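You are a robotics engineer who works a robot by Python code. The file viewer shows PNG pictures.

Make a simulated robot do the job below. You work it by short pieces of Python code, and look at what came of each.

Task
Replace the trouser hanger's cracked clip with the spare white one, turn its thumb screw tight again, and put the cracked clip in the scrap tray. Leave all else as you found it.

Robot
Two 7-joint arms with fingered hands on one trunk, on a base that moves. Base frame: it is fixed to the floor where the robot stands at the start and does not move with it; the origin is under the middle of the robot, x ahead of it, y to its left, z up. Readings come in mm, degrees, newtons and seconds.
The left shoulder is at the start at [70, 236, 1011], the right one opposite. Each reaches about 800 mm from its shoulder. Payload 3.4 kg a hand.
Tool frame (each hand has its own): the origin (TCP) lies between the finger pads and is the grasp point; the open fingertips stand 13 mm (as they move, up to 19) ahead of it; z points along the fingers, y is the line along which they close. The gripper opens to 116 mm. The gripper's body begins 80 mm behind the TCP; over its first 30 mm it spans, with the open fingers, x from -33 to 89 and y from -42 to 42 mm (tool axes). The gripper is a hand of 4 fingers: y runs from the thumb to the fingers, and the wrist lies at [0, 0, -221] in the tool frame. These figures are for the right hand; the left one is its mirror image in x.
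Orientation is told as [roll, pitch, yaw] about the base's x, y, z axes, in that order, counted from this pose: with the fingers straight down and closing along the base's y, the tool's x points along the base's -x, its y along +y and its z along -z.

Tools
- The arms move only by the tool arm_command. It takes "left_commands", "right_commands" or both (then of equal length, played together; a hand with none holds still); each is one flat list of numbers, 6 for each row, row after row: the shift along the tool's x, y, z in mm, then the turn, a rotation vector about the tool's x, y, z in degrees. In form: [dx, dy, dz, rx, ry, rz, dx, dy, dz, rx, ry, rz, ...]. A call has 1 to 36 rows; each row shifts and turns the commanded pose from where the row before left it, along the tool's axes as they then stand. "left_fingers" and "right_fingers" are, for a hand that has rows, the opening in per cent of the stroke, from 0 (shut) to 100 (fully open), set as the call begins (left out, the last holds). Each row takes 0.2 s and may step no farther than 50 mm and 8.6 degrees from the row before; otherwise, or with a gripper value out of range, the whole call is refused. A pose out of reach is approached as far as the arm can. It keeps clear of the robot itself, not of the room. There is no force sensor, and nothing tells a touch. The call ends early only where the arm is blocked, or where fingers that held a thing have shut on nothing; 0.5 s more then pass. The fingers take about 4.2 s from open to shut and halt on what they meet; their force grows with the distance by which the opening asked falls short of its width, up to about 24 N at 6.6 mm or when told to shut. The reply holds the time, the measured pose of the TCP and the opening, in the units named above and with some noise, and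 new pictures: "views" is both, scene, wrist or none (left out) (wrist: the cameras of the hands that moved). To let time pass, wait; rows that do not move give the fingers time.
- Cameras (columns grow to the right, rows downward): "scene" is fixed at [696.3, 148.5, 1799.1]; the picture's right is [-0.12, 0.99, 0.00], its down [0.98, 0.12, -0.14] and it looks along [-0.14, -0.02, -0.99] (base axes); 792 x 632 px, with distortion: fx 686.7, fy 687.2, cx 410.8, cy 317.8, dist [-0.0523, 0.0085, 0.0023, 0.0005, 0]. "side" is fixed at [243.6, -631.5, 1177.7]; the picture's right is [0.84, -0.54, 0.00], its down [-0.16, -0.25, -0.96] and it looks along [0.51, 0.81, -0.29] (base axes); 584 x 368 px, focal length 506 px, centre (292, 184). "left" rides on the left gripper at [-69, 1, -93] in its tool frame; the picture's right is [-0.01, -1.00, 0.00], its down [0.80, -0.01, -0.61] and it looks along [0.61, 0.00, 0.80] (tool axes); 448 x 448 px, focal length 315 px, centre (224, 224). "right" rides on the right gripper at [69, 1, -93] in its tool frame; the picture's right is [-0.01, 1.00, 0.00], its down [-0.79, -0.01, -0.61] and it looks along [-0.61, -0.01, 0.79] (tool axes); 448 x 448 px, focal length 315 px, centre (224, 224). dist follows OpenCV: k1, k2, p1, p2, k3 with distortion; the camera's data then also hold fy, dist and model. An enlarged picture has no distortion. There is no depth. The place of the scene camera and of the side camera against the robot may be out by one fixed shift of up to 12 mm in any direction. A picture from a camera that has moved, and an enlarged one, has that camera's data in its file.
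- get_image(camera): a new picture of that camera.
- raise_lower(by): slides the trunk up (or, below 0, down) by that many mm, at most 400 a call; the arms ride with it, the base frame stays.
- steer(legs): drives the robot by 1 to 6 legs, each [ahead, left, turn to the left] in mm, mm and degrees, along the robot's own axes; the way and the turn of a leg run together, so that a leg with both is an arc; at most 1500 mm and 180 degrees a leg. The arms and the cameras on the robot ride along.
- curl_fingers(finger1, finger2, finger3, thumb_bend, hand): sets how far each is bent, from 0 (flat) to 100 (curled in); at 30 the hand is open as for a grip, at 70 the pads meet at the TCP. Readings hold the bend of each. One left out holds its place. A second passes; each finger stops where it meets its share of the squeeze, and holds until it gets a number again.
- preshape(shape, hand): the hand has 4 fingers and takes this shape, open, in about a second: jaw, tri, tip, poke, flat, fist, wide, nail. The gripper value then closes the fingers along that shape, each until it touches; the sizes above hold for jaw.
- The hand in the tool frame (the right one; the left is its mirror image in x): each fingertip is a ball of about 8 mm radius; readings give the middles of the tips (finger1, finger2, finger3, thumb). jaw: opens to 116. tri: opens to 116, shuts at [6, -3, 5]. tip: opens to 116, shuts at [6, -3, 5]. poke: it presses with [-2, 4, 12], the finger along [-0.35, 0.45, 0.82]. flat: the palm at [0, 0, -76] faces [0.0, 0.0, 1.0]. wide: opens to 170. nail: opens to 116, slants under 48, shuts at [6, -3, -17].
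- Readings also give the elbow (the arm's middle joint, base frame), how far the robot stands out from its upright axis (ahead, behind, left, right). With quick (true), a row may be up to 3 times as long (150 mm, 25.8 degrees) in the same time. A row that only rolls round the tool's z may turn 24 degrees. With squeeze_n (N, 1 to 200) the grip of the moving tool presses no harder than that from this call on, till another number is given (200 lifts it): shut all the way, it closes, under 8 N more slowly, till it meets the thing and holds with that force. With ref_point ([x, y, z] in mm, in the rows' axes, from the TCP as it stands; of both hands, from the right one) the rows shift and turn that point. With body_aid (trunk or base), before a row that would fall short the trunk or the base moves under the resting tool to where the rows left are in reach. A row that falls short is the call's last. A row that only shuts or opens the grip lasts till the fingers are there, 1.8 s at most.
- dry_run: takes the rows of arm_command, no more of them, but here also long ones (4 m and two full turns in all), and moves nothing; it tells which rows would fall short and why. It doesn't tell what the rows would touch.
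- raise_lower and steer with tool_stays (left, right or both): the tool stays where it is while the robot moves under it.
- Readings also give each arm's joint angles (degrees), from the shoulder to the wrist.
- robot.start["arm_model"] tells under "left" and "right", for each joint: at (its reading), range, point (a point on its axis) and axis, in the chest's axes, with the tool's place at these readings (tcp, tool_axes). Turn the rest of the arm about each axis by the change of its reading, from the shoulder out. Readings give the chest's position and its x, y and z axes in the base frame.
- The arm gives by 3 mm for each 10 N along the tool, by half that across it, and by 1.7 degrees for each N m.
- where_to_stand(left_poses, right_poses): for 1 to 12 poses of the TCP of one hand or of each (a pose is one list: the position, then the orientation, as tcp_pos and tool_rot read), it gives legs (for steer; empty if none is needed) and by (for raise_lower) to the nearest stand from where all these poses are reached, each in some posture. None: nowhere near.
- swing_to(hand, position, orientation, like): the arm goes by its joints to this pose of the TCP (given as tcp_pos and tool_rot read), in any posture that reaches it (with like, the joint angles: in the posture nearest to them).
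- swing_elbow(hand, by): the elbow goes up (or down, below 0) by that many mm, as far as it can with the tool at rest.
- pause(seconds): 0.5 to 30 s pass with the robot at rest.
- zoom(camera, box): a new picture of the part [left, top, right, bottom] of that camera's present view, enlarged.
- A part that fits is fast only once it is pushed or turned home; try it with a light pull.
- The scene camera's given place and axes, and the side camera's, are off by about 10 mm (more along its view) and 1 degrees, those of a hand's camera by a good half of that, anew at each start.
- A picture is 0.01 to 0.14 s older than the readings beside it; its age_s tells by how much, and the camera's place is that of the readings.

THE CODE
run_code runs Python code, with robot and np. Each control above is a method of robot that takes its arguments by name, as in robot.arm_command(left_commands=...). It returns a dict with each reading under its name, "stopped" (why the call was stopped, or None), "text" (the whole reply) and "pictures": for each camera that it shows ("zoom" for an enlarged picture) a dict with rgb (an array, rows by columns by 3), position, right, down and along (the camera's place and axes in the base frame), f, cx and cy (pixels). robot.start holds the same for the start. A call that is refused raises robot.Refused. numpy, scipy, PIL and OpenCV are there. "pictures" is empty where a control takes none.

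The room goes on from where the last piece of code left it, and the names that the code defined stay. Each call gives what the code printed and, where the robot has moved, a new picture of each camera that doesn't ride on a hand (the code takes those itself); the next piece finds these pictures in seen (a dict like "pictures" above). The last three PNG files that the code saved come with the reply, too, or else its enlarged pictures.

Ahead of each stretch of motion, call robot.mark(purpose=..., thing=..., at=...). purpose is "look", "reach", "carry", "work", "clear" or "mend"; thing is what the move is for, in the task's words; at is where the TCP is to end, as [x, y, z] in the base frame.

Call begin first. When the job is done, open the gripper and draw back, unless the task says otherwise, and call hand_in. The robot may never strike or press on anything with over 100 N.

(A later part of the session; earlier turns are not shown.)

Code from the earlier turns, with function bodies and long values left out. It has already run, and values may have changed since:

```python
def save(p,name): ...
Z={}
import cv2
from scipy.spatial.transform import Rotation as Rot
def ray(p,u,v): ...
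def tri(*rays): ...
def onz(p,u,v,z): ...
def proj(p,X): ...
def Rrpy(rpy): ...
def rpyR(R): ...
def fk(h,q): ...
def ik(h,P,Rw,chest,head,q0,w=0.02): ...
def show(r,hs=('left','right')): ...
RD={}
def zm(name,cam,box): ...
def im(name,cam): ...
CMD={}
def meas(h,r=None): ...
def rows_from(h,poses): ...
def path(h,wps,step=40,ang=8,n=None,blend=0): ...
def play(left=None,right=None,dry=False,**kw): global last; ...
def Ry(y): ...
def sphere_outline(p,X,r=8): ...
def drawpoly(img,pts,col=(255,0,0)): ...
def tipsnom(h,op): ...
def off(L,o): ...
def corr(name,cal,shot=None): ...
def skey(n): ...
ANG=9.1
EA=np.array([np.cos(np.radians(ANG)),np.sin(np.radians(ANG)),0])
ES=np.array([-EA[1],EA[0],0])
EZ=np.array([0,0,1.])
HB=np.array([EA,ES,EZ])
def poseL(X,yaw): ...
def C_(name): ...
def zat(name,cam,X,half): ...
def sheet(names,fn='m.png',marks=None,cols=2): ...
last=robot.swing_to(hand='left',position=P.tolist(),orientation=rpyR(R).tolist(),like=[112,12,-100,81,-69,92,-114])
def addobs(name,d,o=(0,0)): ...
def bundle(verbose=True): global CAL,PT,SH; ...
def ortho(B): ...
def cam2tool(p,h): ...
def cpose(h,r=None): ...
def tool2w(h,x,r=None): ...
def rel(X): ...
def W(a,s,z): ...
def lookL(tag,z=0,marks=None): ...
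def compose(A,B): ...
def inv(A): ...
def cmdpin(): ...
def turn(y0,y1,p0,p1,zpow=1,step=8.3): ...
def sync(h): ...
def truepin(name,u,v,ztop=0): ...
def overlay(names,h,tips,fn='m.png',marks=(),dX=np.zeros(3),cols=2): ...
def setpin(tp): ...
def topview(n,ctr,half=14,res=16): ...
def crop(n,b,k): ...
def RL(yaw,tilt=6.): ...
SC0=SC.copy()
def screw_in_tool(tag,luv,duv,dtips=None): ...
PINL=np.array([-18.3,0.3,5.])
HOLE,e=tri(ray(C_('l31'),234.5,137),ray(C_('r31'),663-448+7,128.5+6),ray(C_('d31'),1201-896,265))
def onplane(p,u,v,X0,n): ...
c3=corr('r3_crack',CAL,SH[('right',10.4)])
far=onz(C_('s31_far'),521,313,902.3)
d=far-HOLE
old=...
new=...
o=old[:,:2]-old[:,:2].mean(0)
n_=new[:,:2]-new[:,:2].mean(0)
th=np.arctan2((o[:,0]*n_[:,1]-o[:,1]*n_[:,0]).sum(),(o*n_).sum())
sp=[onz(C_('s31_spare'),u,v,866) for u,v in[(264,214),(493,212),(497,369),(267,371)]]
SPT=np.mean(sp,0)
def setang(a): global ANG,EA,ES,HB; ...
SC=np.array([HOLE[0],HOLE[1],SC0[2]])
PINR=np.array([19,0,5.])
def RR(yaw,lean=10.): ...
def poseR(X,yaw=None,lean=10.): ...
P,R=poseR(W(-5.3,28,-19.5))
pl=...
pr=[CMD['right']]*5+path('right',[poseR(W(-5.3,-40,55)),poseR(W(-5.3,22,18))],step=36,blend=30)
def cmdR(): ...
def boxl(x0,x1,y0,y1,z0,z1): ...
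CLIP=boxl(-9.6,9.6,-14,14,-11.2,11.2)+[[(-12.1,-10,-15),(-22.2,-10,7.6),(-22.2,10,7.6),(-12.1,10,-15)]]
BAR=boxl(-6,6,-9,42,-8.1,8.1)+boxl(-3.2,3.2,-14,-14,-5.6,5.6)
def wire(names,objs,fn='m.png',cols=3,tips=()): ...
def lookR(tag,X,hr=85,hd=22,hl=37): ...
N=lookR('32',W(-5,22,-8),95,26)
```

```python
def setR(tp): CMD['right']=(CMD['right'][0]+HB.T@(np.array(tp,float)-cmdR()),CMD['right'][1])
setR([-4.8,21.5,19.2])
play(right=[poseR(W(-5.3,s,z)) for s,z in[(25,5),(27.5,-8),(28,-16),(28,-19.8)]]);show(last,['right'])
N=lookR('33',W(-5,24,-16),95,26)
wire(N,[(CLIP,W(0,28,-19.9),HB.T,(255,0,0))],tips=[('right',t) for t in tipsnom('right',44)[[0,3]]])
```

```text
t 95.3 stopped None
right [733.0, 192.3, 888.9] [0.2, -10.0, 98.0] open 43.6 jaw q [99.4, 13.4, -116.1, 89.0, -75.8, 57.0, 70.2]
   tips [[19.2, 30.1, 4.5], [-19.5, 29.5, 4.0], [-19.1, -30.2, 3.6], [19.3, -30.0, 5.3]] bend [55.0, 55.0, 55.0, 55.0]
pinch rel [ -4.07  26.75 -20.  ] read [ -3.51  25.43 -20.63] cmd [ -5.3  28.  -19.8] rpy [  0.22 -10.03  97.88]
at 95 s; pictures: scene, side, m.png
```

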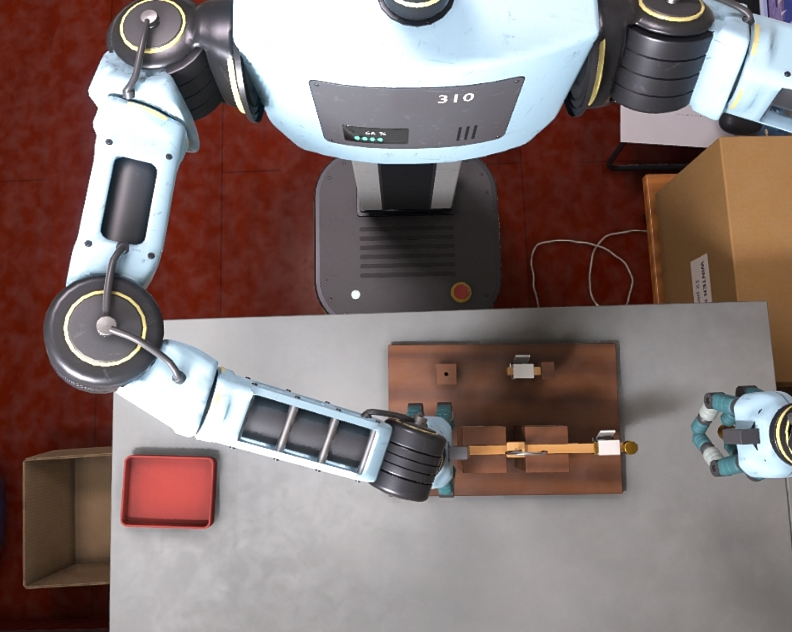

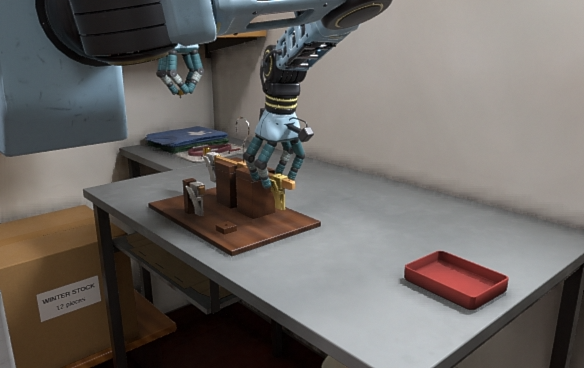

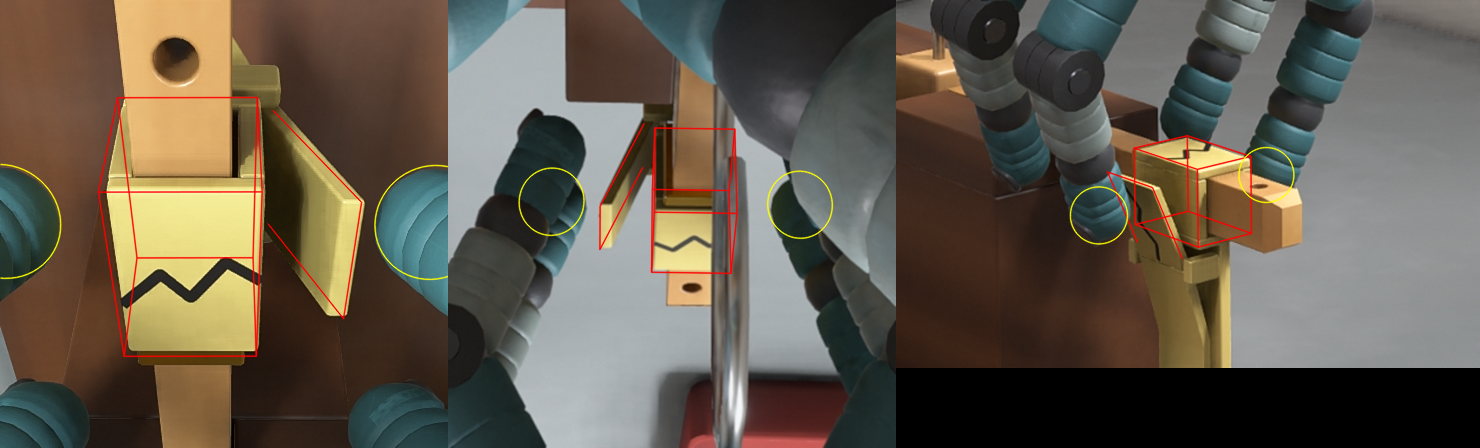

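```python
setR([-3.7,27.2,-19.6])
play(right=[poseR(W(-5.3,28,-19.8))],squeeze_n=12)
last=robot.curl_fingers(finger1=70,thumb_bend=70,hand='right');show(last,['right'])
N=lookR('34',W(-5,24,-16),95,26)
wire(N,[(CLIP,W(0,28,-19.9),HB.T,(255,0,0))])
```

```text
t 96.9 stopped None
right [730.7, 192.4, 888.5] [0.2, -10.1, 98.1] open 26.2 fingers q [99.5, 13.3, -116.2, 89.4, -76.0, 56.8, 70.7]
   tips [[19.2, 24.8, 7.4], [-19.5, 29.5, 4.0], [-19.1, -30.2, 3.6], [18.2, -16.2, 7.4]] bend [58.0, 55.0, 55.0, 67.0]
pinch rel [ -5.05  27.36 -19.97] read [ -5.74  25.86 -21.06] cmd [ -5.3  28.  -19.8] rpy [  0.24 -10.14  97.88]
at 97 s; pictures: scene, side, m.png
```

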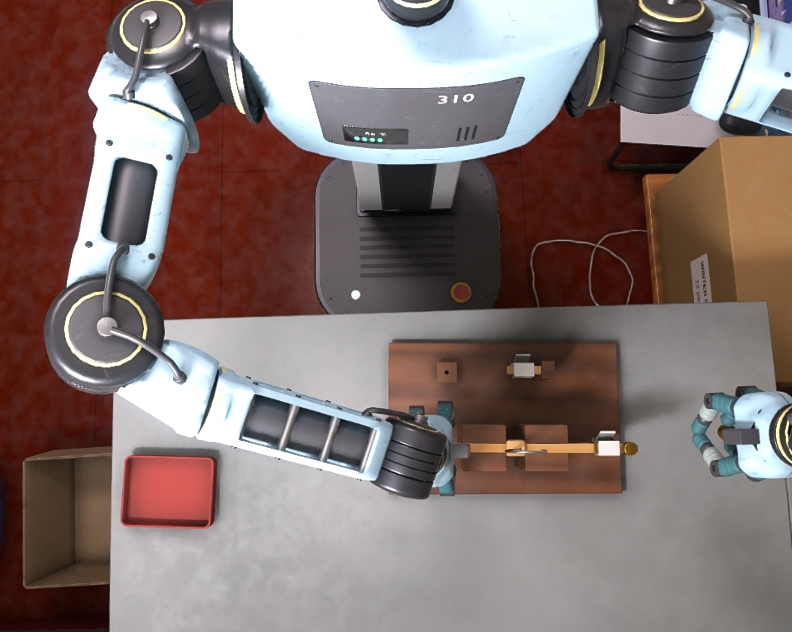

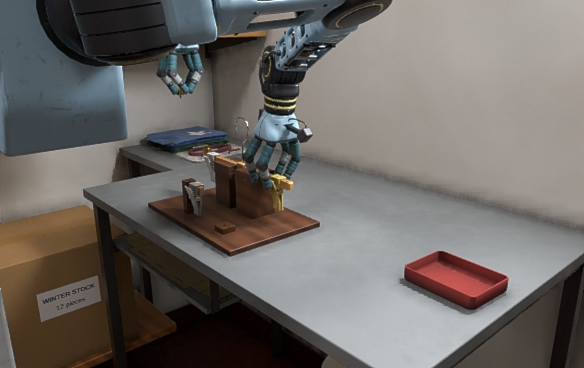

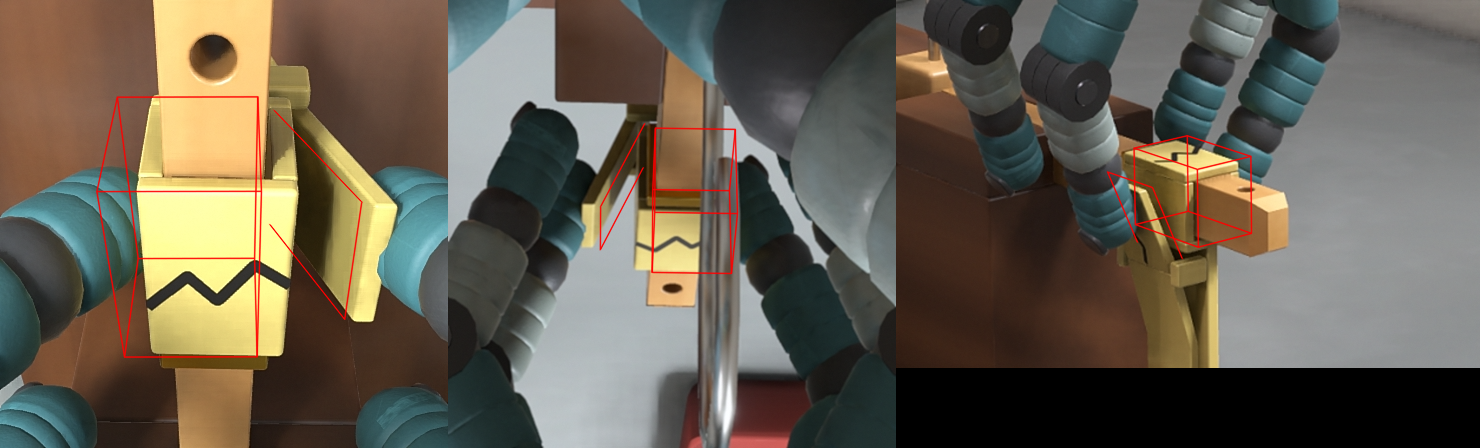

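```python
def hole_at(tag,l,d): return tri(ray(C_('l'+tag),*l),ray(C_('d'+tag),*d))
h33=hole_at('33',(692-448,287.5),(1259.5-896,186));h34=hole_at('34',(672.5-448,288),(1245-896,189));print(h33,h34,HOLE)
zm('s34_far','scene',[585,420,655,476])
def shift(a,b,box):
    A=cv2.cvtColor(Z[a]['rgb'],cv2.COLOR_RGB2GRAY);B=cv2.cvtColor(Z[b]['rgb'],cv2.COLOR_RGB2GRAY)
    r=cv2.matchTemplate(B,A[box[1]:box[3],box[0]:box[2]],cv2.TM_CCOEFF_NORMED);_,m,_,l=cv2.minMaxLoc(r);return np.array(l)-box[:2],m
sh_,m=shift('s31_far','s34_far',[250,215,610,400]);print(sh_,m)
def newframe(hole,far):
    global SC,HOLE
    HOLE=hole;d=far-hole;setang(np.degrees(np.arctan2(-d[0],d[1])));SC=np.array([hole[0],hole[1],SC0[2]]);print('frame',SC,ANG)
newframe(HOLE+h34[0]-h33[0],onz(C_('s34_far'),521+sh_[0],313+sh_[1],902.3))
c=cmdR();print(c)
pp=[poseR(W(c[0]+0.7,c[1]-s,c[2]+0.2)) for s in(2,7,14,22,30,38,46,54,62,70)]
robot.mark(purpose='work',thing='cracked clip',at=pp[-1][0].tolist())
play(right=pp);show(last,['right'])
N=lookR('35',W(-5,-32,-16),110,28)
wire(N,[(CLIP,W(0.7,-42,-19.7),HB.T,(255,0,0)),(BAR,W(0,0,-19.7),HB.T,(0,255,0))])
```

```text
(array([743.23, 149.9 , 888.96]), [0.01, 0.01]) (array([738.25, 149.31, 889.12]), [0.05, 0.05]) [742.5  149.94 888.94]
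s34_far 7634.1 -1943.4 -1136.9 [ 696.3  148.5 1799.1]
[-1 10] 0.9903977513313293
frame [737.51 149.35 901.3 ] 6.857703145367948
[ -0.86  27.88 -19.8 ]
t 99.4 stopped None
right [737.5, 123.9, 887.8] [0.2, -10.0, 96.8] open 24.8 fingers q [102.9, 25.4, -120.1, 99.0, -77.2, 55.0, 68.1]
   tips [[19.2, 24.8, 7.4], [-19.5, 29.5, 4.0], [-19.1, -30.2, 3.6], [18.5, -14.6, 7.2]] bend [58.0, 55.0, 55.0, 68.0]
pinch rel [ -1.74 -42.46 -21.04] read [ -3.09 -43.11 -21.73] cmd [ -0.16 -42.12 -19.6 ] rpy [  0.21 -10.07  96.82]
at 99 s; pictures: scene, side, s34_far.png, m.png
```

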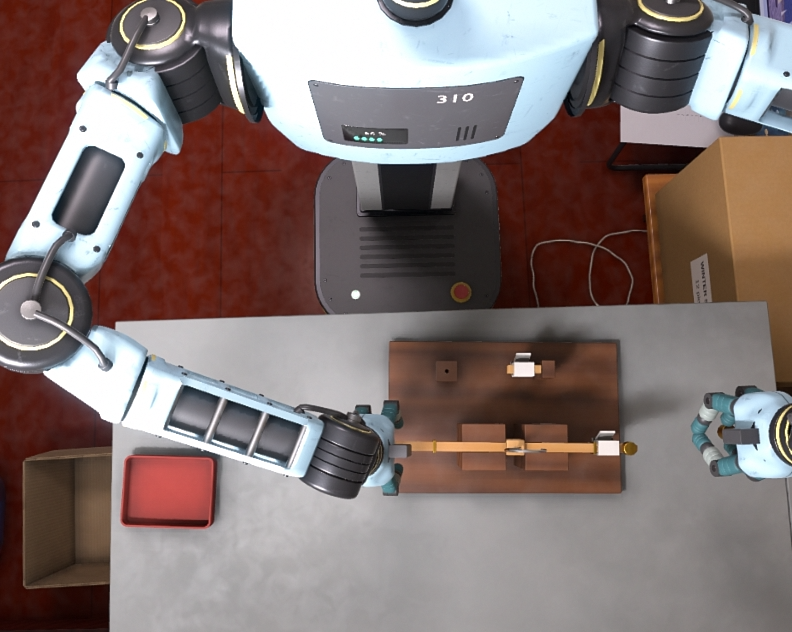

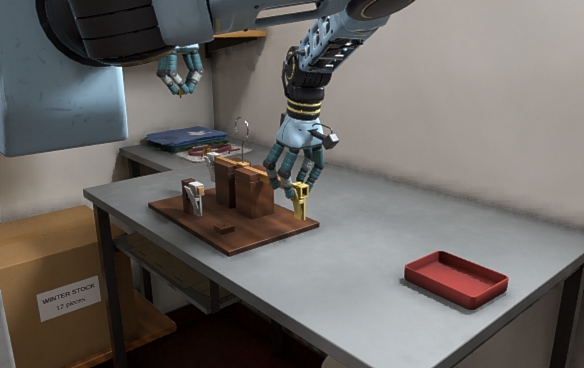

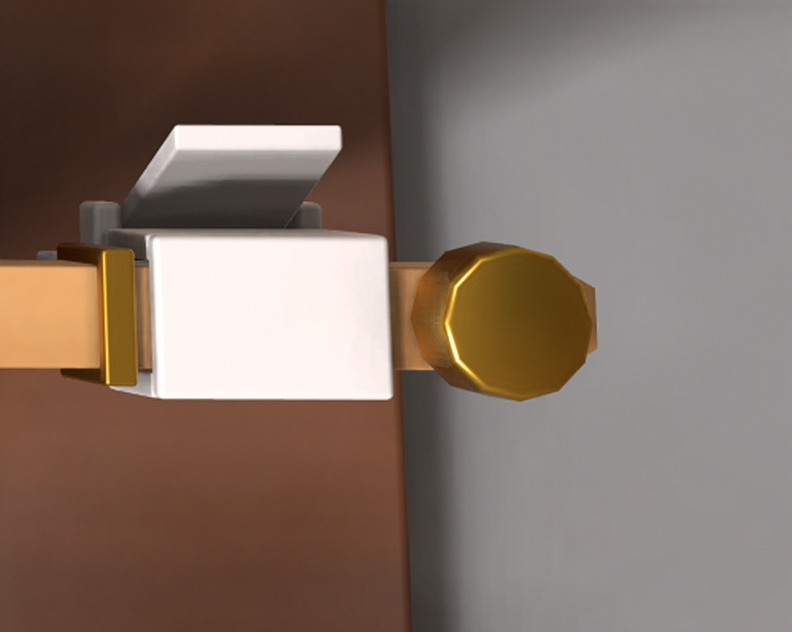

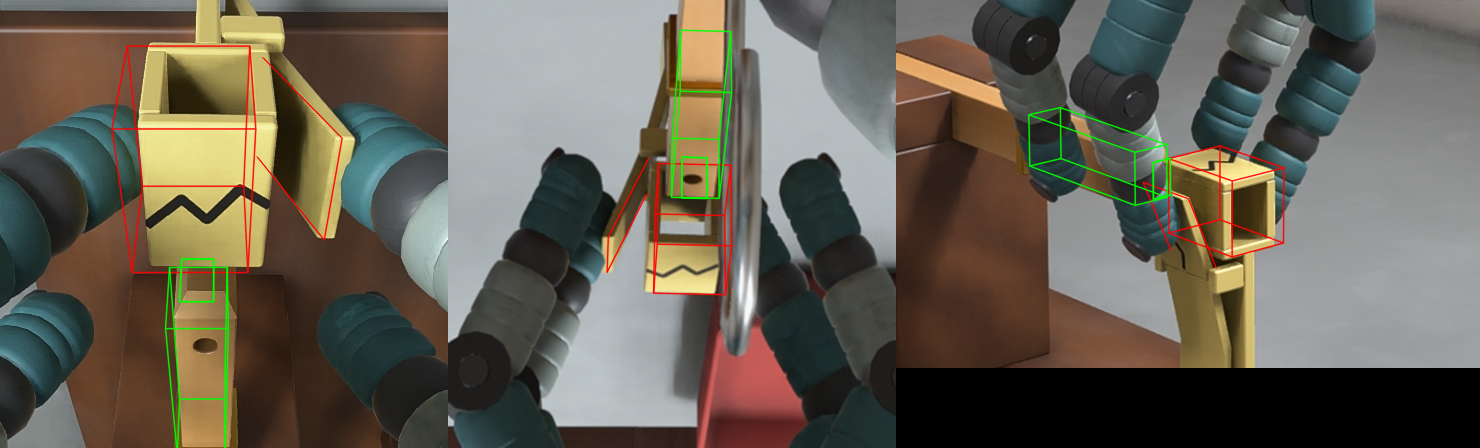

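```python
zm('s_tray','scene',[105,440,235,544]);zm('d_tray','side',[395,235,520,315]);zm('s35','scene',[380,330,650,520])
```

```text
s_tray 4064.0 1837.1 -723.8 [ 696.3  148.5 1799.1]
d_tray 2325.5 -469.3 -234.6 [ 243.6 -631.5 1177.7]
s35 1997.5 90.0 2.5 [ 696.3  148.5 1799.1]
at 99 s; pictures: s_tray.png, d_tray.png, s35.png
```

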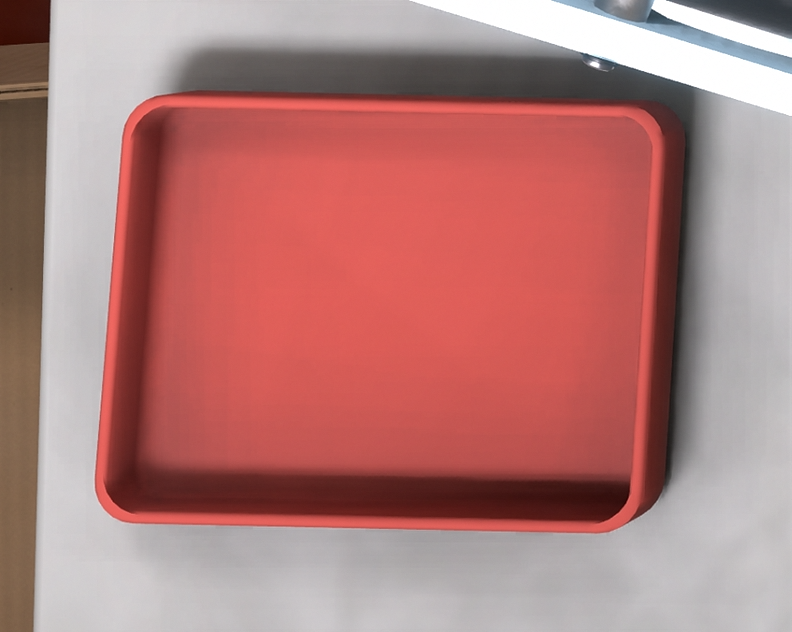

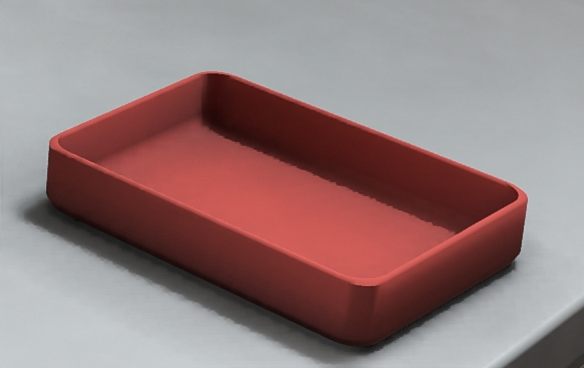

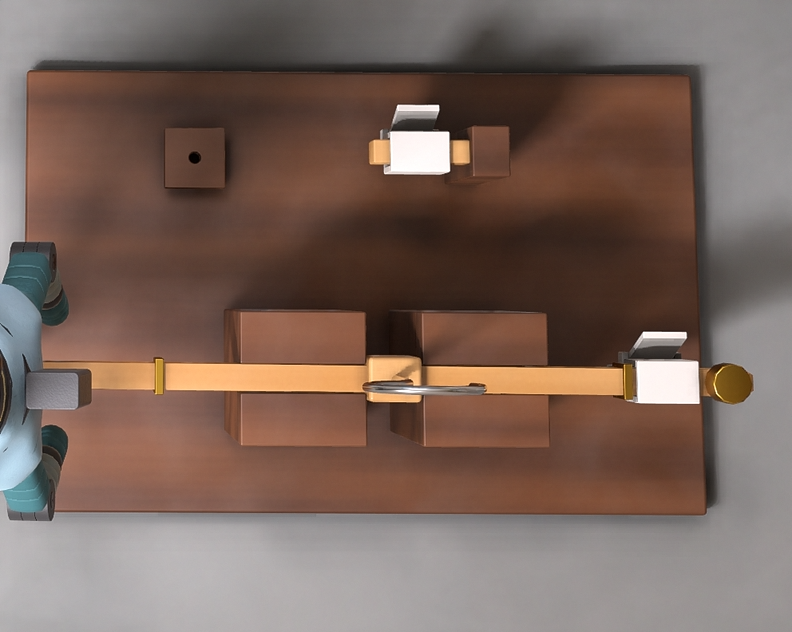

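```python
T=[tri(ray(C_('s_tray'),*a),ray(C_('d_tray'),*b)) for a,b in[((137,108),(368,285)),((653,116),(50,143)),((630,520),(212,72)),((105,511),(527,196))]]
for t in T: print(t)
TC=np.mean([t[0] for t in T],0);print(TC)
print('floor',onplane(C_('d_tray'),330,178,(T[2][0]+T[3][0])/2,EA),onplane(C_('d_tray'),200,279,(T[0][0]+T[1][0])/2-EA*3,EA))
print('jaw bottom',HB@(onplane(C_('d1'),322,302,SC0+np.array([-.158,.987,0])*15.5,np.array([-.158,.987,0]))-SC0))
tp=np.array([TC[0]+4,TC[1]-3,858])
pp=path('right',[poseR(W(0,-85,-16)),poseR(tp+[-12,40,10],lean=40),poseR(tp,lean=45)],step=36,blend=30)
print(play(right=pp,dry=True))
robot.mark(purpose='carry',thing='cracked clip',at=poseR(tp-[0,0,25],lean=45)[0].tolist())
play(right=pp);show(last,['right'])
X=tool2w('right',PINR);print(X)
zm('d36','side',[395,200,520,315]);im('r36','right');
```

```text
(array([ 805.1 , -243.74,  805.1 ]), [0.28, 0.28])
(array([ 791.75, -120.25,  805.73]), [0.07, 0.07])
(array([ 885.27, -109.91,  805.46]), [0.47, 0.47])
(array([ 898.47, -233.86,  804.79]), [0.71, 0.71])
[ 845.15 -176.94  805.27]
floor [ 890.63 -161.6   782.37] [ 795.96 -186.61  782.8 ]
jaw bottom [  0.74  15.53 -77.14]
every row is in reach
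right fingertips at the last pose, as now bent (base frame): [[821.0, -182.0, 855.0], [813.0, -158.0, 884.0], [873.0, -151.0, 884.0], [861.0, -177.0, 855.0]]
t 102.6 stopped None
right [845.5, -168.5, 873.1] [-0.1, -44.9, 96.6] open 24.7 fingers q [78.1, 58.2, -105.0, 54.3, -33.3, 75.2, -19.6]
   tips [[19.2, 24.8, 7.4], [-19.5, 29.5, 4.0], [-19.1, -30.2, 3.6], [18.5, -14.6, 7.2]] bend [58.0, 55.0, 55.0, 68.0]
[ 844.96 -178.23  855.63]
d36 1617.7 -237.6 -51.2 [ 243.6 -631.5 1177.7]
at 103 s; pictures: scene, side, d36.png, r36.png
```

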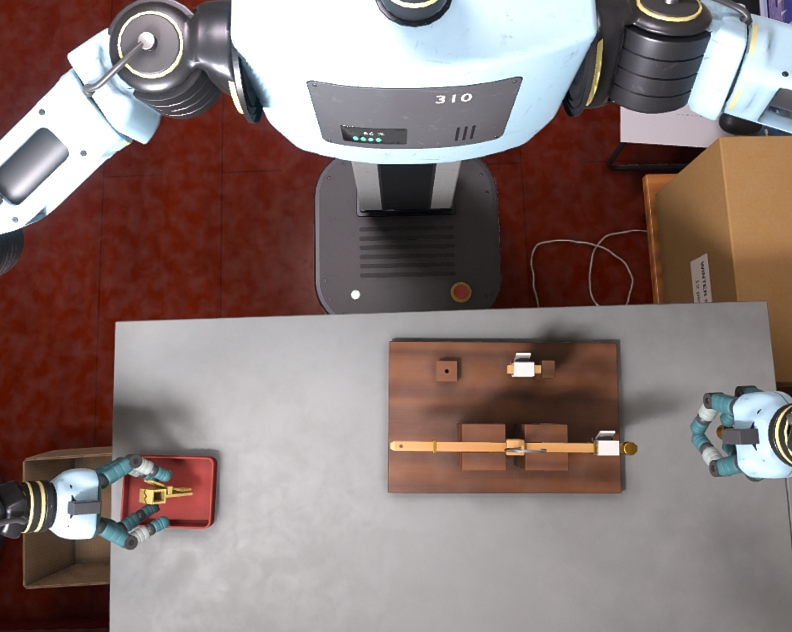

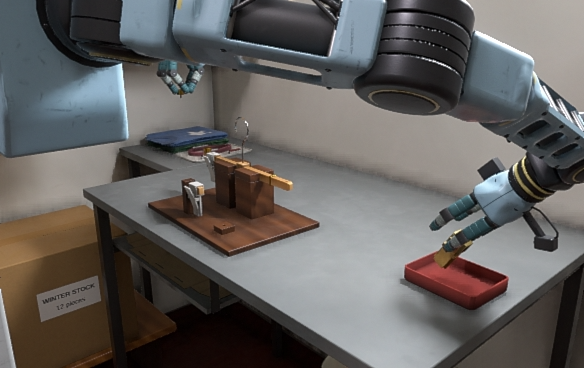

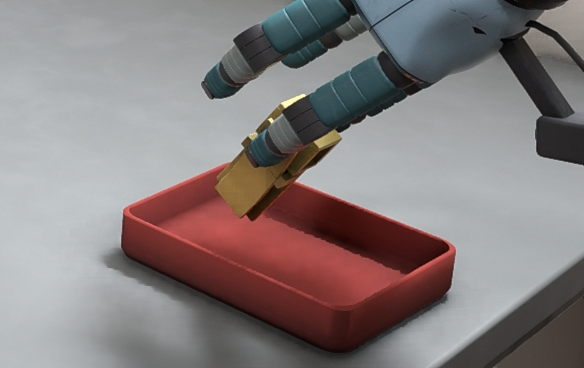

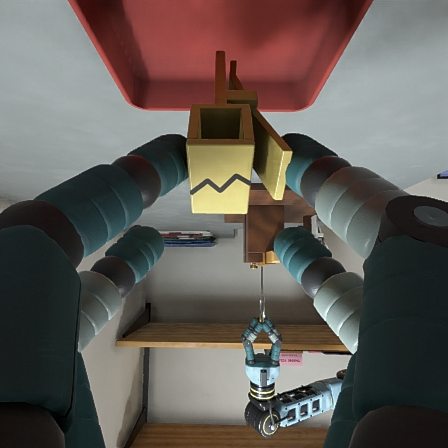

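```python
play(right=[poseR(tp+[0,y,z],lean=45) for y,z in[(2,-9),(3,-15),(4,-19)]])
robot.mark(purpose='clear',thing='cracked clip',at=CMD['right'][0].tolist())
play(right=[CMD['right']]*4,right_fingers=42);show(last,['right'])
zm('s37_bar','scene',[380,420,450,476]);zm('s37_spare','scene',[490,345,560,401]);zm('d37','side',[395,200,520,315])
zat('d37_bar','side',W(0,4,-15),20);zat('l37_bar','left',W(0,0,-15),37)
wire(['d37','d37_bar','l37_bar'],[(BAR,W(0,0,-19.7),HB.T,(0,255,0))]);save(Z['s37_bar'],'a.png');save(Z['s37_spare'],'b.png')
```

```text
t 105.2 stopped None
right [845.3, -166.6, 854.4] [0.1, -44.9, 96.6] open 49.8 jaw q [75.2, 55.9, -104.5, 50.9, -32.3, 74.9, -21.9]
   tips [[18.7, 32.8, 5.8], [-19.5, 32.6, 3.6], [-18.8, -32.8, 4.1], [18.4, -32.7, 5.0]] bend [53.0, 53.0, 53.0, 53.0]
s37_bar 7732.7 348.6 -1149.9 [ 696.3  148.5 1799.1]
s37_spare 7736.5 -892.5 -306.0 [ 696.3  148.5 1799.1]
d37 1617.7 -237.6 -51.2 [ 243.6 -631.5 1177.7]
at 105 s; pictures: scene, side, m.png, a.png, b.png
```

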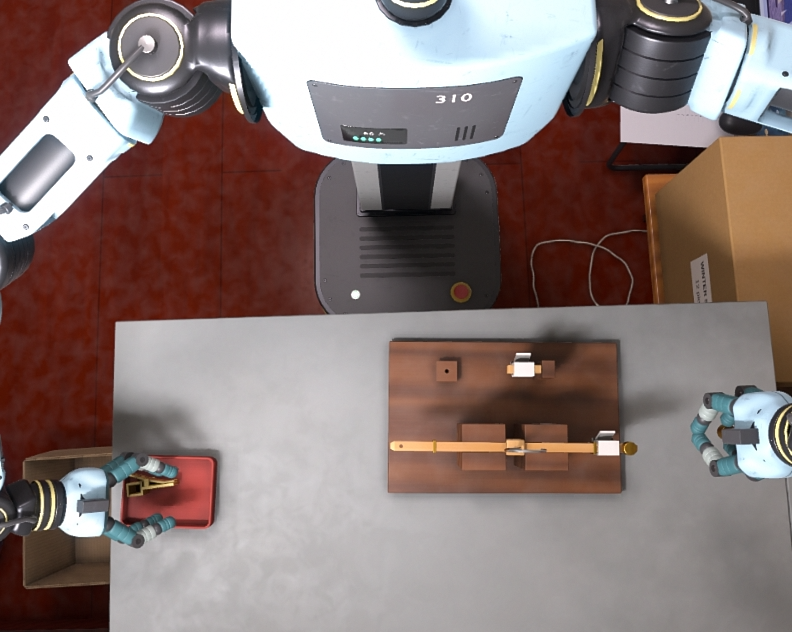

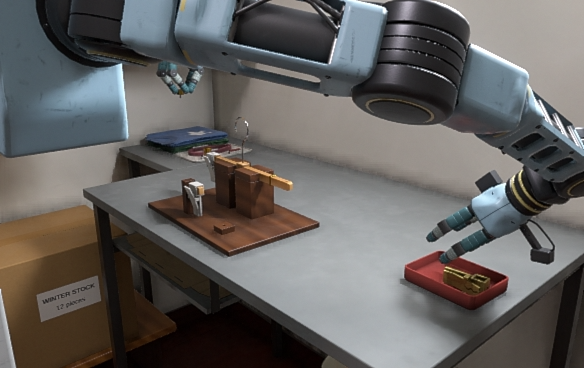

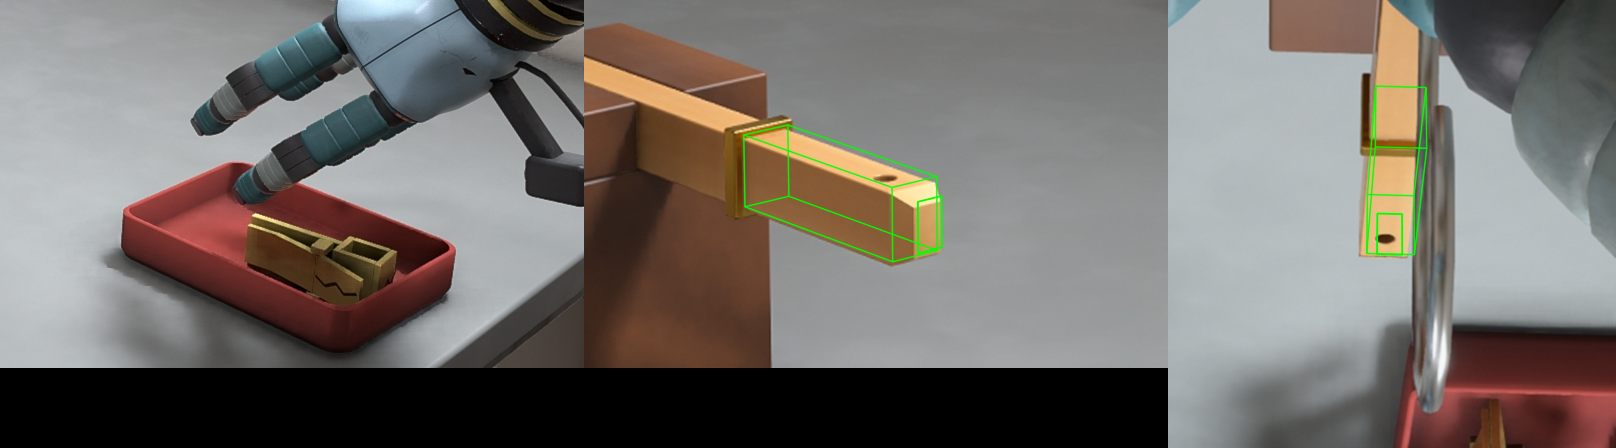

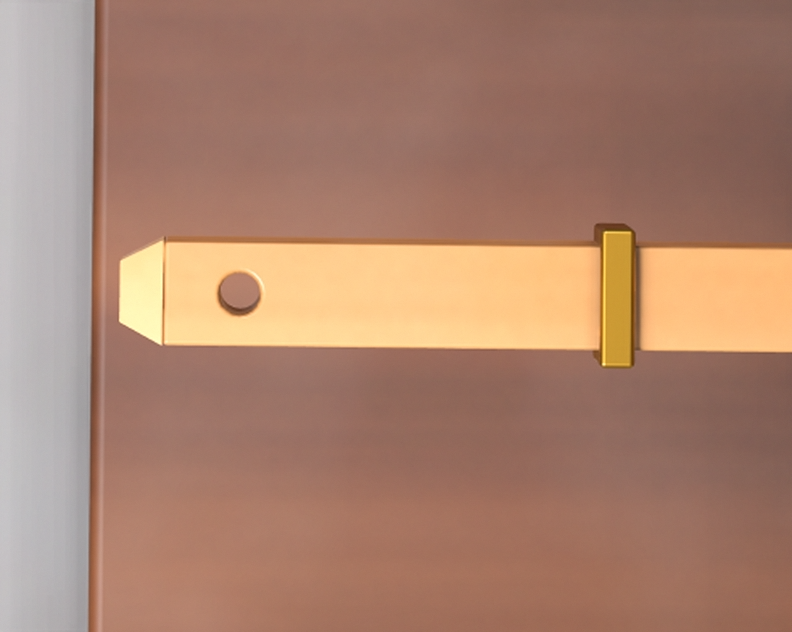

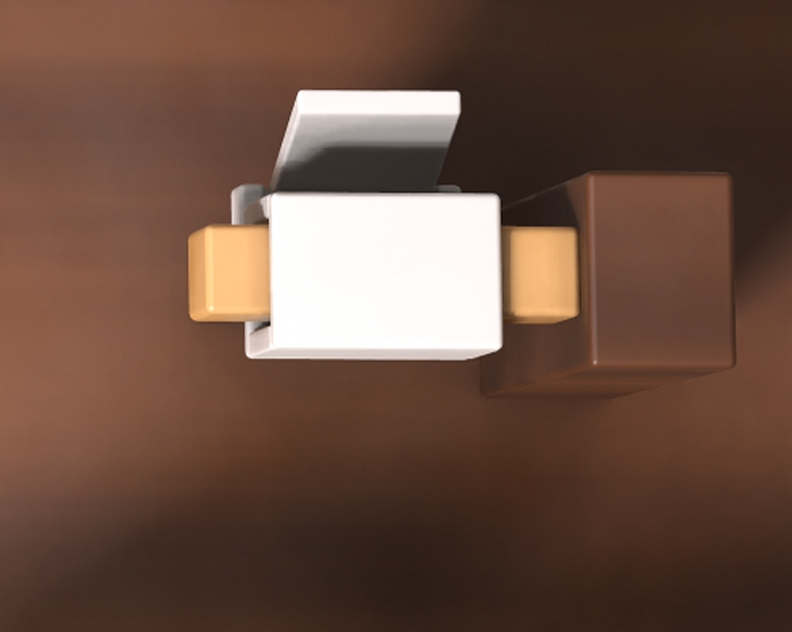

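```python
zm('s37_far','scene',[585,420,655,476]);sh_,m=shift('s31_far','s37_far',[250,215,610,400])
h=onz(C_('s37_bar'),240,293.5,889.6);print(h,tri(ray(C_('l37_bar'),1385.5-1168,238.5),ray(C_('d37_bar'),885-584,178.5)))
newframe(h,onz(C_('s37_far'),521+sh_[0],313+sh_[1],902.3))
sp=np.array([onz(C_('s37_spare'),u,v,866) for u,v in[(271,193),(500,194),(503,349),(273,349)]]);SPT=sp.mean(0)
d=sp[1]+sp[2]-sp[0]-sp[3];print('spare',SPT,rel(SPT),np.degrees(np.arctan2(-d[0],d[1])))
d=onz(C_('s35'),690,75,793.5)-onz(C_('s35'),28,71,793.5);print('board',np.degrees(np.arctan2(-d[0],d[1])))
sr=rel(SPT)
def Ws(a,s,z): return W(sr[0]+a,sr[1]+s,sr[2]+z)
cur=CMD['right'][0]+CMD['right'][1]@PINR
pp=path('right',[poseR(cur+[-10,10,70],lean=38),poseR(W(-30,-90,65),lean=14),poseR(Ws(-3,-40,65)),poseR(Ws(-5.3,-3,26))],step=42,blend=45)
print([rel(p[0]+p[1]@PINR).round() for p in pp]);print(play(right=pp,dry=True))
```

```text
s37_far 7634.1 -1943.4 -1136.9 [ 696.3  148.5 1799.1]
[735.54 147.01 889.6 ] (array([735.96, 147.52, 889.27]), [0.21, 0.21])
frame [735.54 147.01 901.3 ] 6.494877198280584
spare [612.59 301.69 866.  ] [-104.66  167.6   -35.3 ] 7.024579093669321
board 6.8220975477784975
[array([  71., -327.,  -24.]), array([  63., -311.,    3.]), array([  50., -282.,   18.]), array([  36., -248.,   26.]), array([  22., -213.,   34.]), array([   7., -180.,   43.]), array([  -7., -144.,   52.]), array([ -21., -111.,   59.]), array([-35., -74.,  61.]), array([-49., -38.,  56.]), array([-61.,  -3.,  51.]), array([-74.,  34.,  45.]), array([-87.,  69.,  39.]), array([-99., 106.,  32.]), array([-107.,  137.,   17.]), array([-110.,  165.,   -9.])]
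every row is in reach
right fingertips at the last pose, as now bent (base frame): [[573.0, 294.0, 891.0], [569.0, 331.0, 898.0], [635.0, 339.0, 898.0], [639.0, 302.0, 891.0]]
at 105 s; pictures: scene, side, s37_far.png
```

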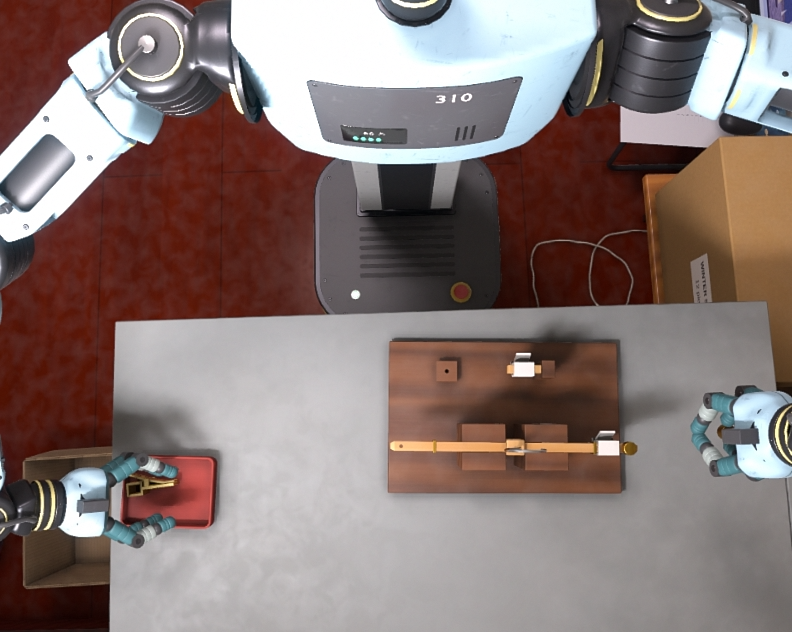

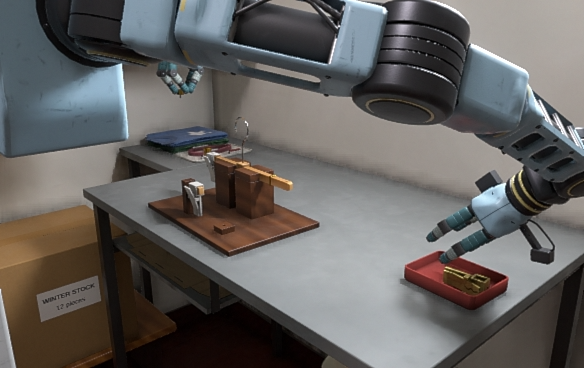

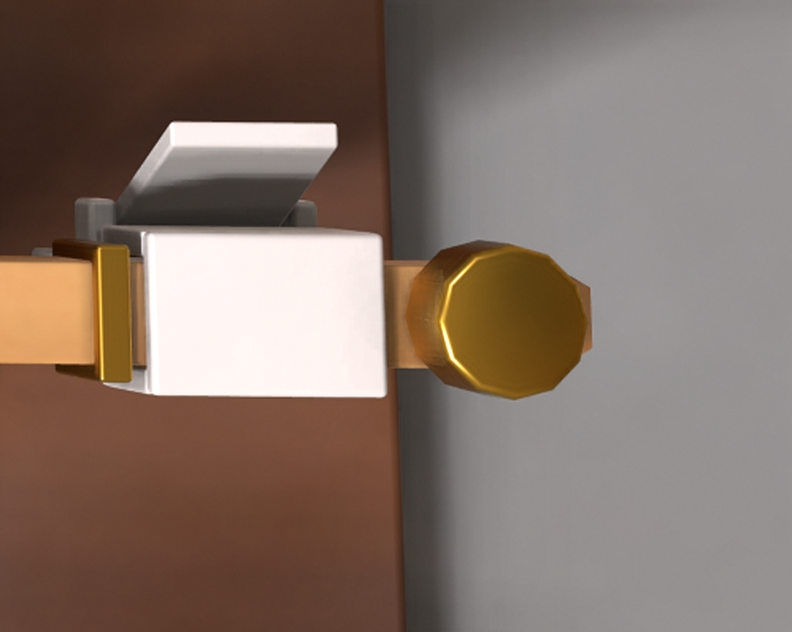

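```python
robot.mark(purpose='reach',thing='spare white clip',at=poseR(Ws(-5.3,0,-10))[0].tolist())
play(right=pp,right_fingers=38);show(last)
N=lookR('38',Ws(-5,-4,0),95,26)
print('spare',sr)
wire(N,[(CLIP,Ws(0,0,-11.2),HB.T,(255,0,0))],tips=[('right',t) for t in tipsnom('right',44)])
```

```text
t 109.8 stopped None
left [672.6, 496.9, 1036.6] [0.1, 6.3, 99.3] open 9.5 tri q [122.3, 72.1, -115.5, 105.5, -74.2, 89.3, 32.2]
   tips [[-19.6, 14.0, 3.9], [19.3, 5.2, 4.1], [18.6, -6.1, 4.1], [-19.0, -15.8, 4.7]] bend [66.0, 71.0, 71.0, 65.0]
right [606.0, 315.6, 899.3] [0.3, -10.2, 96.3] open 43.1 jaw q [100.1, -9.8, -111.3, 87.0, -78.8, 57.7, 95.2]
   tips [[19.0, 29.9, 5.0], [-19.2, 30.4, 4.9], [-18.6, -30.1, 5.5], [19.3, -30.6, 5.0]] bend [55.0, 55.0, 55.0, 55.0]
pinch rel [-110.5   162.8    -9.34] read [-109.72  164.35  -10.29] cmd [-109.96  164.6    -9.3 ] rpy [  0.32 -10.16  96.31]
spare [-104.66  167.6   -35.3 ]
at 110 s; pictures: scene, side, m.png
```

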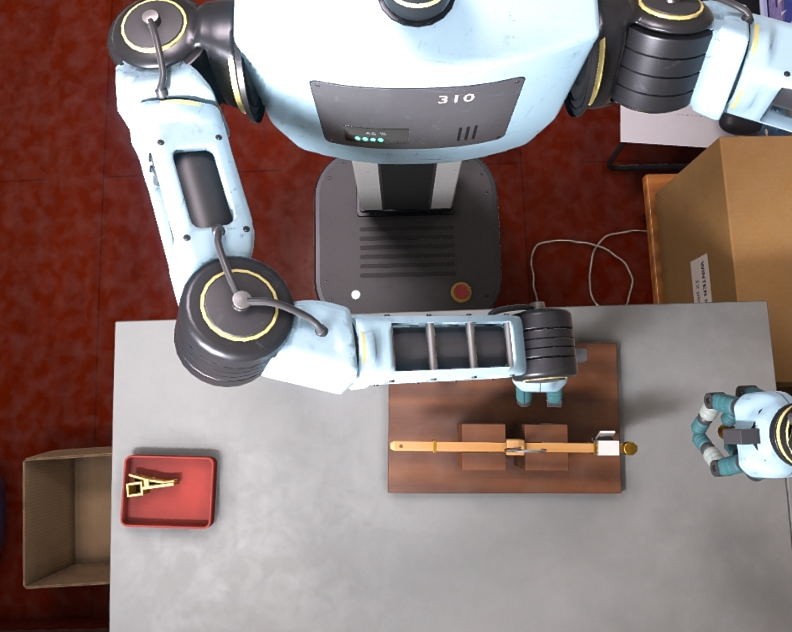

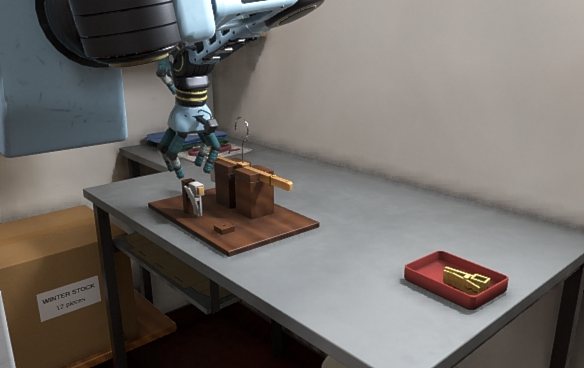

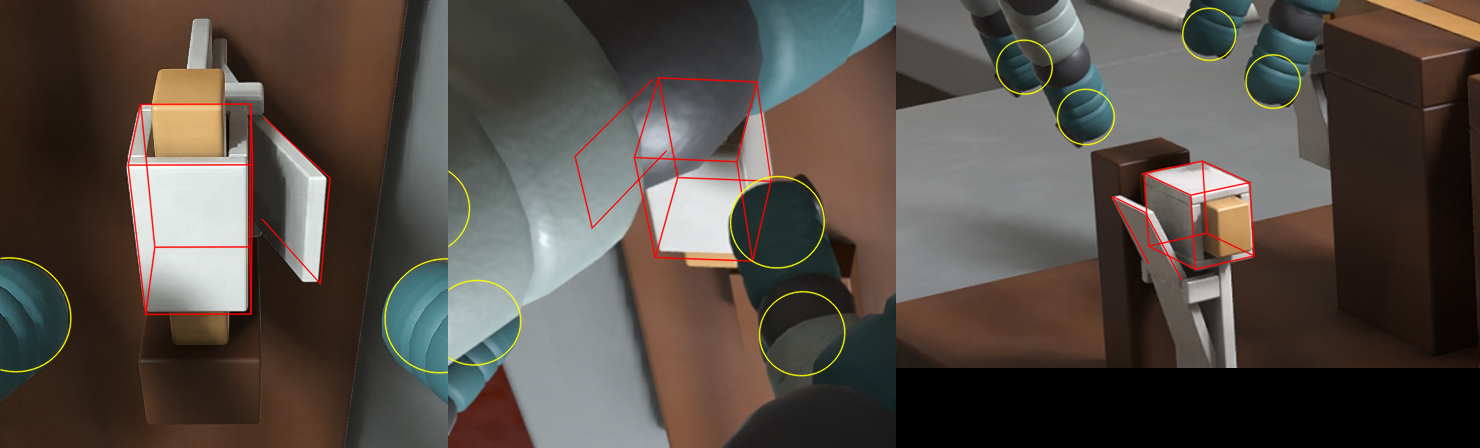

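```python
play(right=[poseR(Ws(-5.0,s,z),90+6.8) for s,z in[(-1.5,14),(0,2),(0.7,-6),(0.7,-10)]]);show(last,['right'])
N1=lookR('39',Ws(-5,-4,-8),95,26)
last=robot.curl_fingers(finger1=70,thumb_bend=64,hand='right');show(last,['right'])
N=lookR('40',Ws(-5,-4,-8),95,26)
wire(N1+N,[(CLIP,Ws(0,0,-11.2),HB.T,(255,0,0))])
```

```text
t 111.1 stopped None
right [603.4, 318.1, 862.8] [0.3, -10.2, 96.3] open 43.1 jaw q [96.1, -12.4, -114.8, 83.6, -81.3, 54.8, 95.3]
   tips [[19.0, 29.9, 5.0], [-19.2, 30.4, 4.9], [-18.6, -30.1, 5.5], [19.3, -30.6, 5.0]] bend [55.0, 55.0, 55.0, 55.0]
pinch rel [-114.04  167.92  -45.71] read [-112.02  167.13  -46.79] cmd [-109.66  168.3   -45.3 ] rpy [  0.29 -10.02  96.29]
t 112.5 stopped None
right [604.4, 318.4, 861.7] [0.3, -10.0, 97.0] open 25.9 fingers q [96.0, -12.3, -114.7, 83.5, -81.2, 54.9, 94.5]
   tips [[18.9, 26.2, 7.3], [-19.2, 30.4, 4.9], [-18.6, -30.1, 5.5], [18.5, -15.3, 3.1]] bend [57.0, 55.0, 55.0, 64.0]
pinch rel [-112.7   168.59  -46.02] read [-110.78  167.28  -47.83] cmd [-109.66  168.3   -45.3 ] rpy [  0.39 -10.09  96.87]
at 113 s; pictures: scene, side, m.png
```

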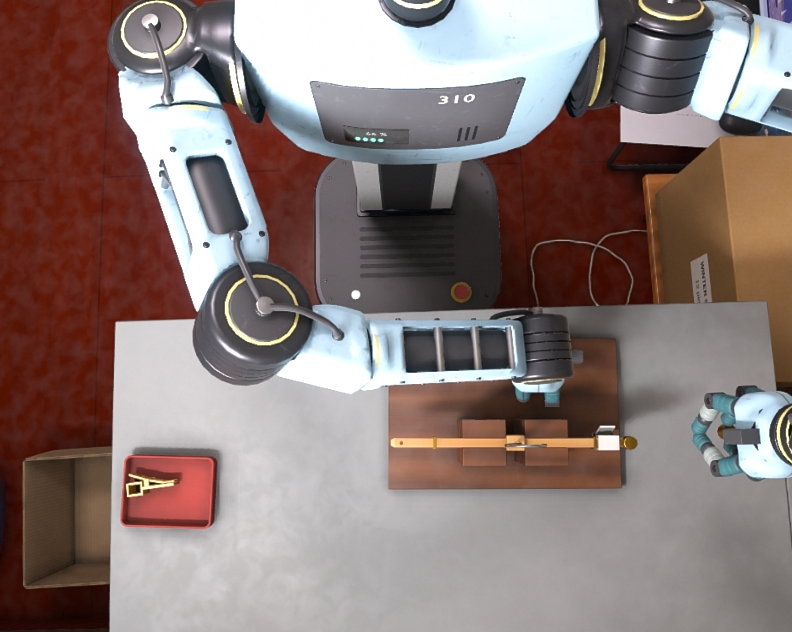

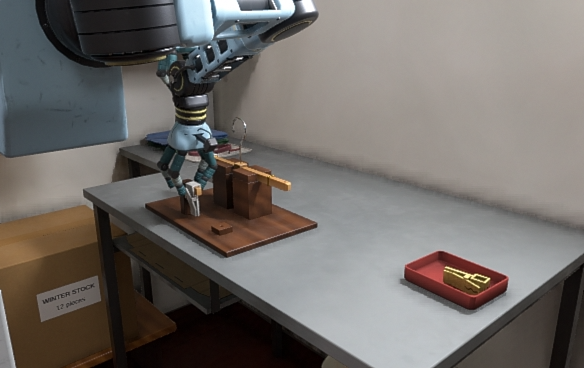

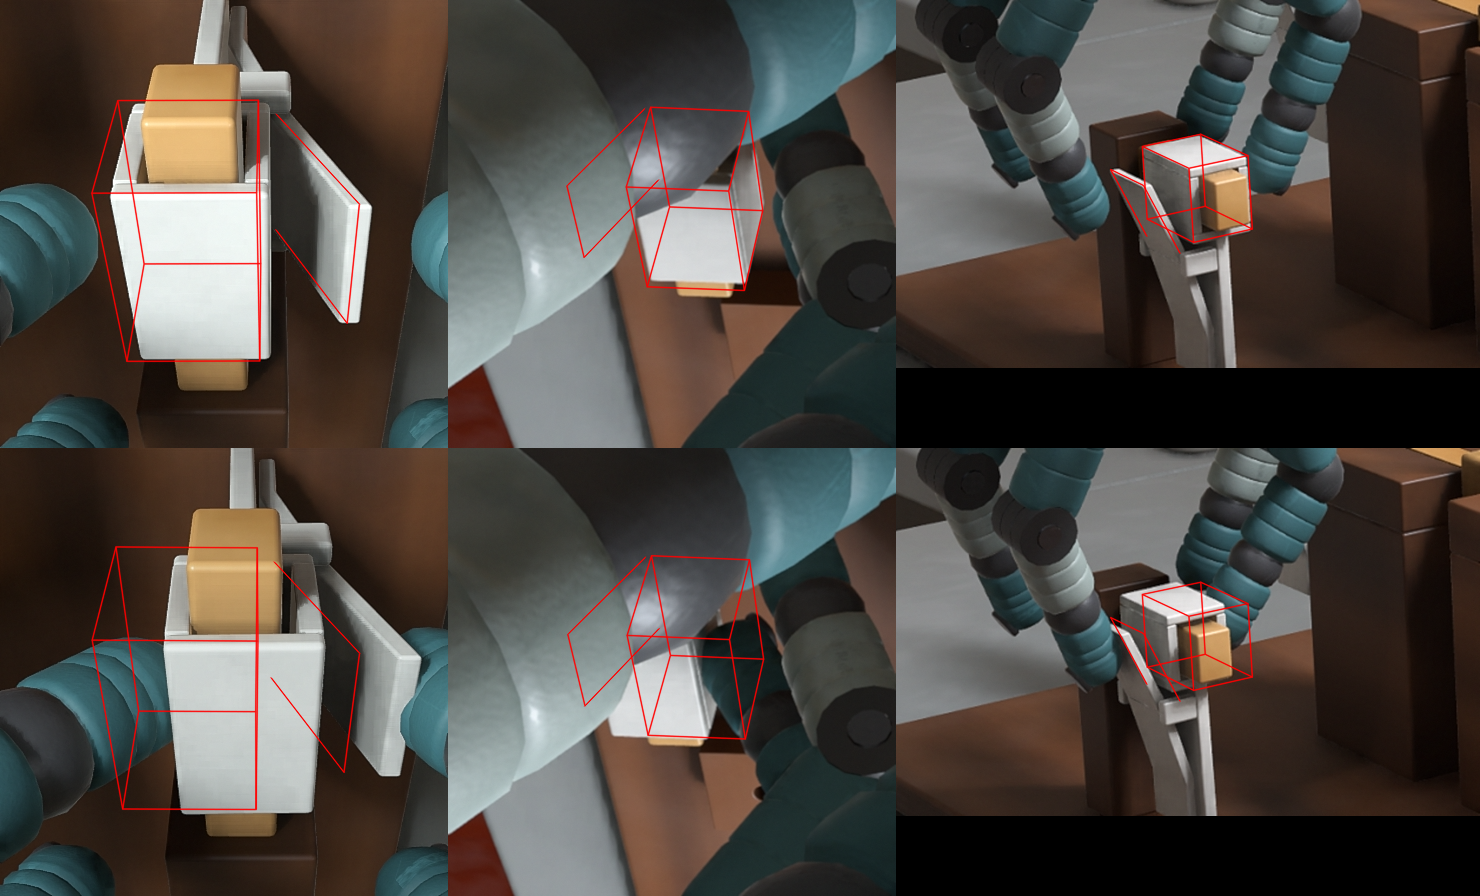

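```python
c=cmdR()
pp=[poseR(W(c[0]+0.3,c[1]-s,c[2]+0.5),90+6.8) for s in(2,7,14,22,30,38,46)]
robot.mark(purpose='carry',thing='spare white clip',at=poseR(W(-5,-38,-19.7))[0].tolist())
play(right=pp);show(last,['right'])
N=lookR('41',Ws(-12,-50,-8),95,26)
wire(N,[(CLIP,Ws(-7,-46,-11.2),HB.T,(255,0,0))])
zm('s41_bar','scene',[380,420,450,476]);zm('s41_far','scene',[585,415,655,471]);
```

```text
t 114.6 stopped None
right [609.6, 272.3, 863.5] [0.3, -10.1, 96.8] open 26.5 fingers q [98.7, -3.8, -116.7, 94.7, -83.8, 52.2, 97.0]
   tips [[18.9, 24.9, 7.1], [-19.2, 30.4, 4.9], [-18.6, -30.1, 5.5], [17.7, -15.7, 4.8]] bend [58.0, 55.0, 55.0, 65.0]
pinch rel [-110.11  122.38  -46.99] read [-110.89  120.91  -46.06] cmd [-109.36  122.3   -44.8 ] rpy [  0.31 -10.12  96.72]
s41_bar 7732.7 348.6 -1149.9 [ 696.3  148.5 1799.1]
s41_far 7634.1 -1943.4 -1080.6 [ 696.3  148.5 1799.1]
at 115 s; pictures: scene, side, m.png, s41_bar.png, s41_far.png
```

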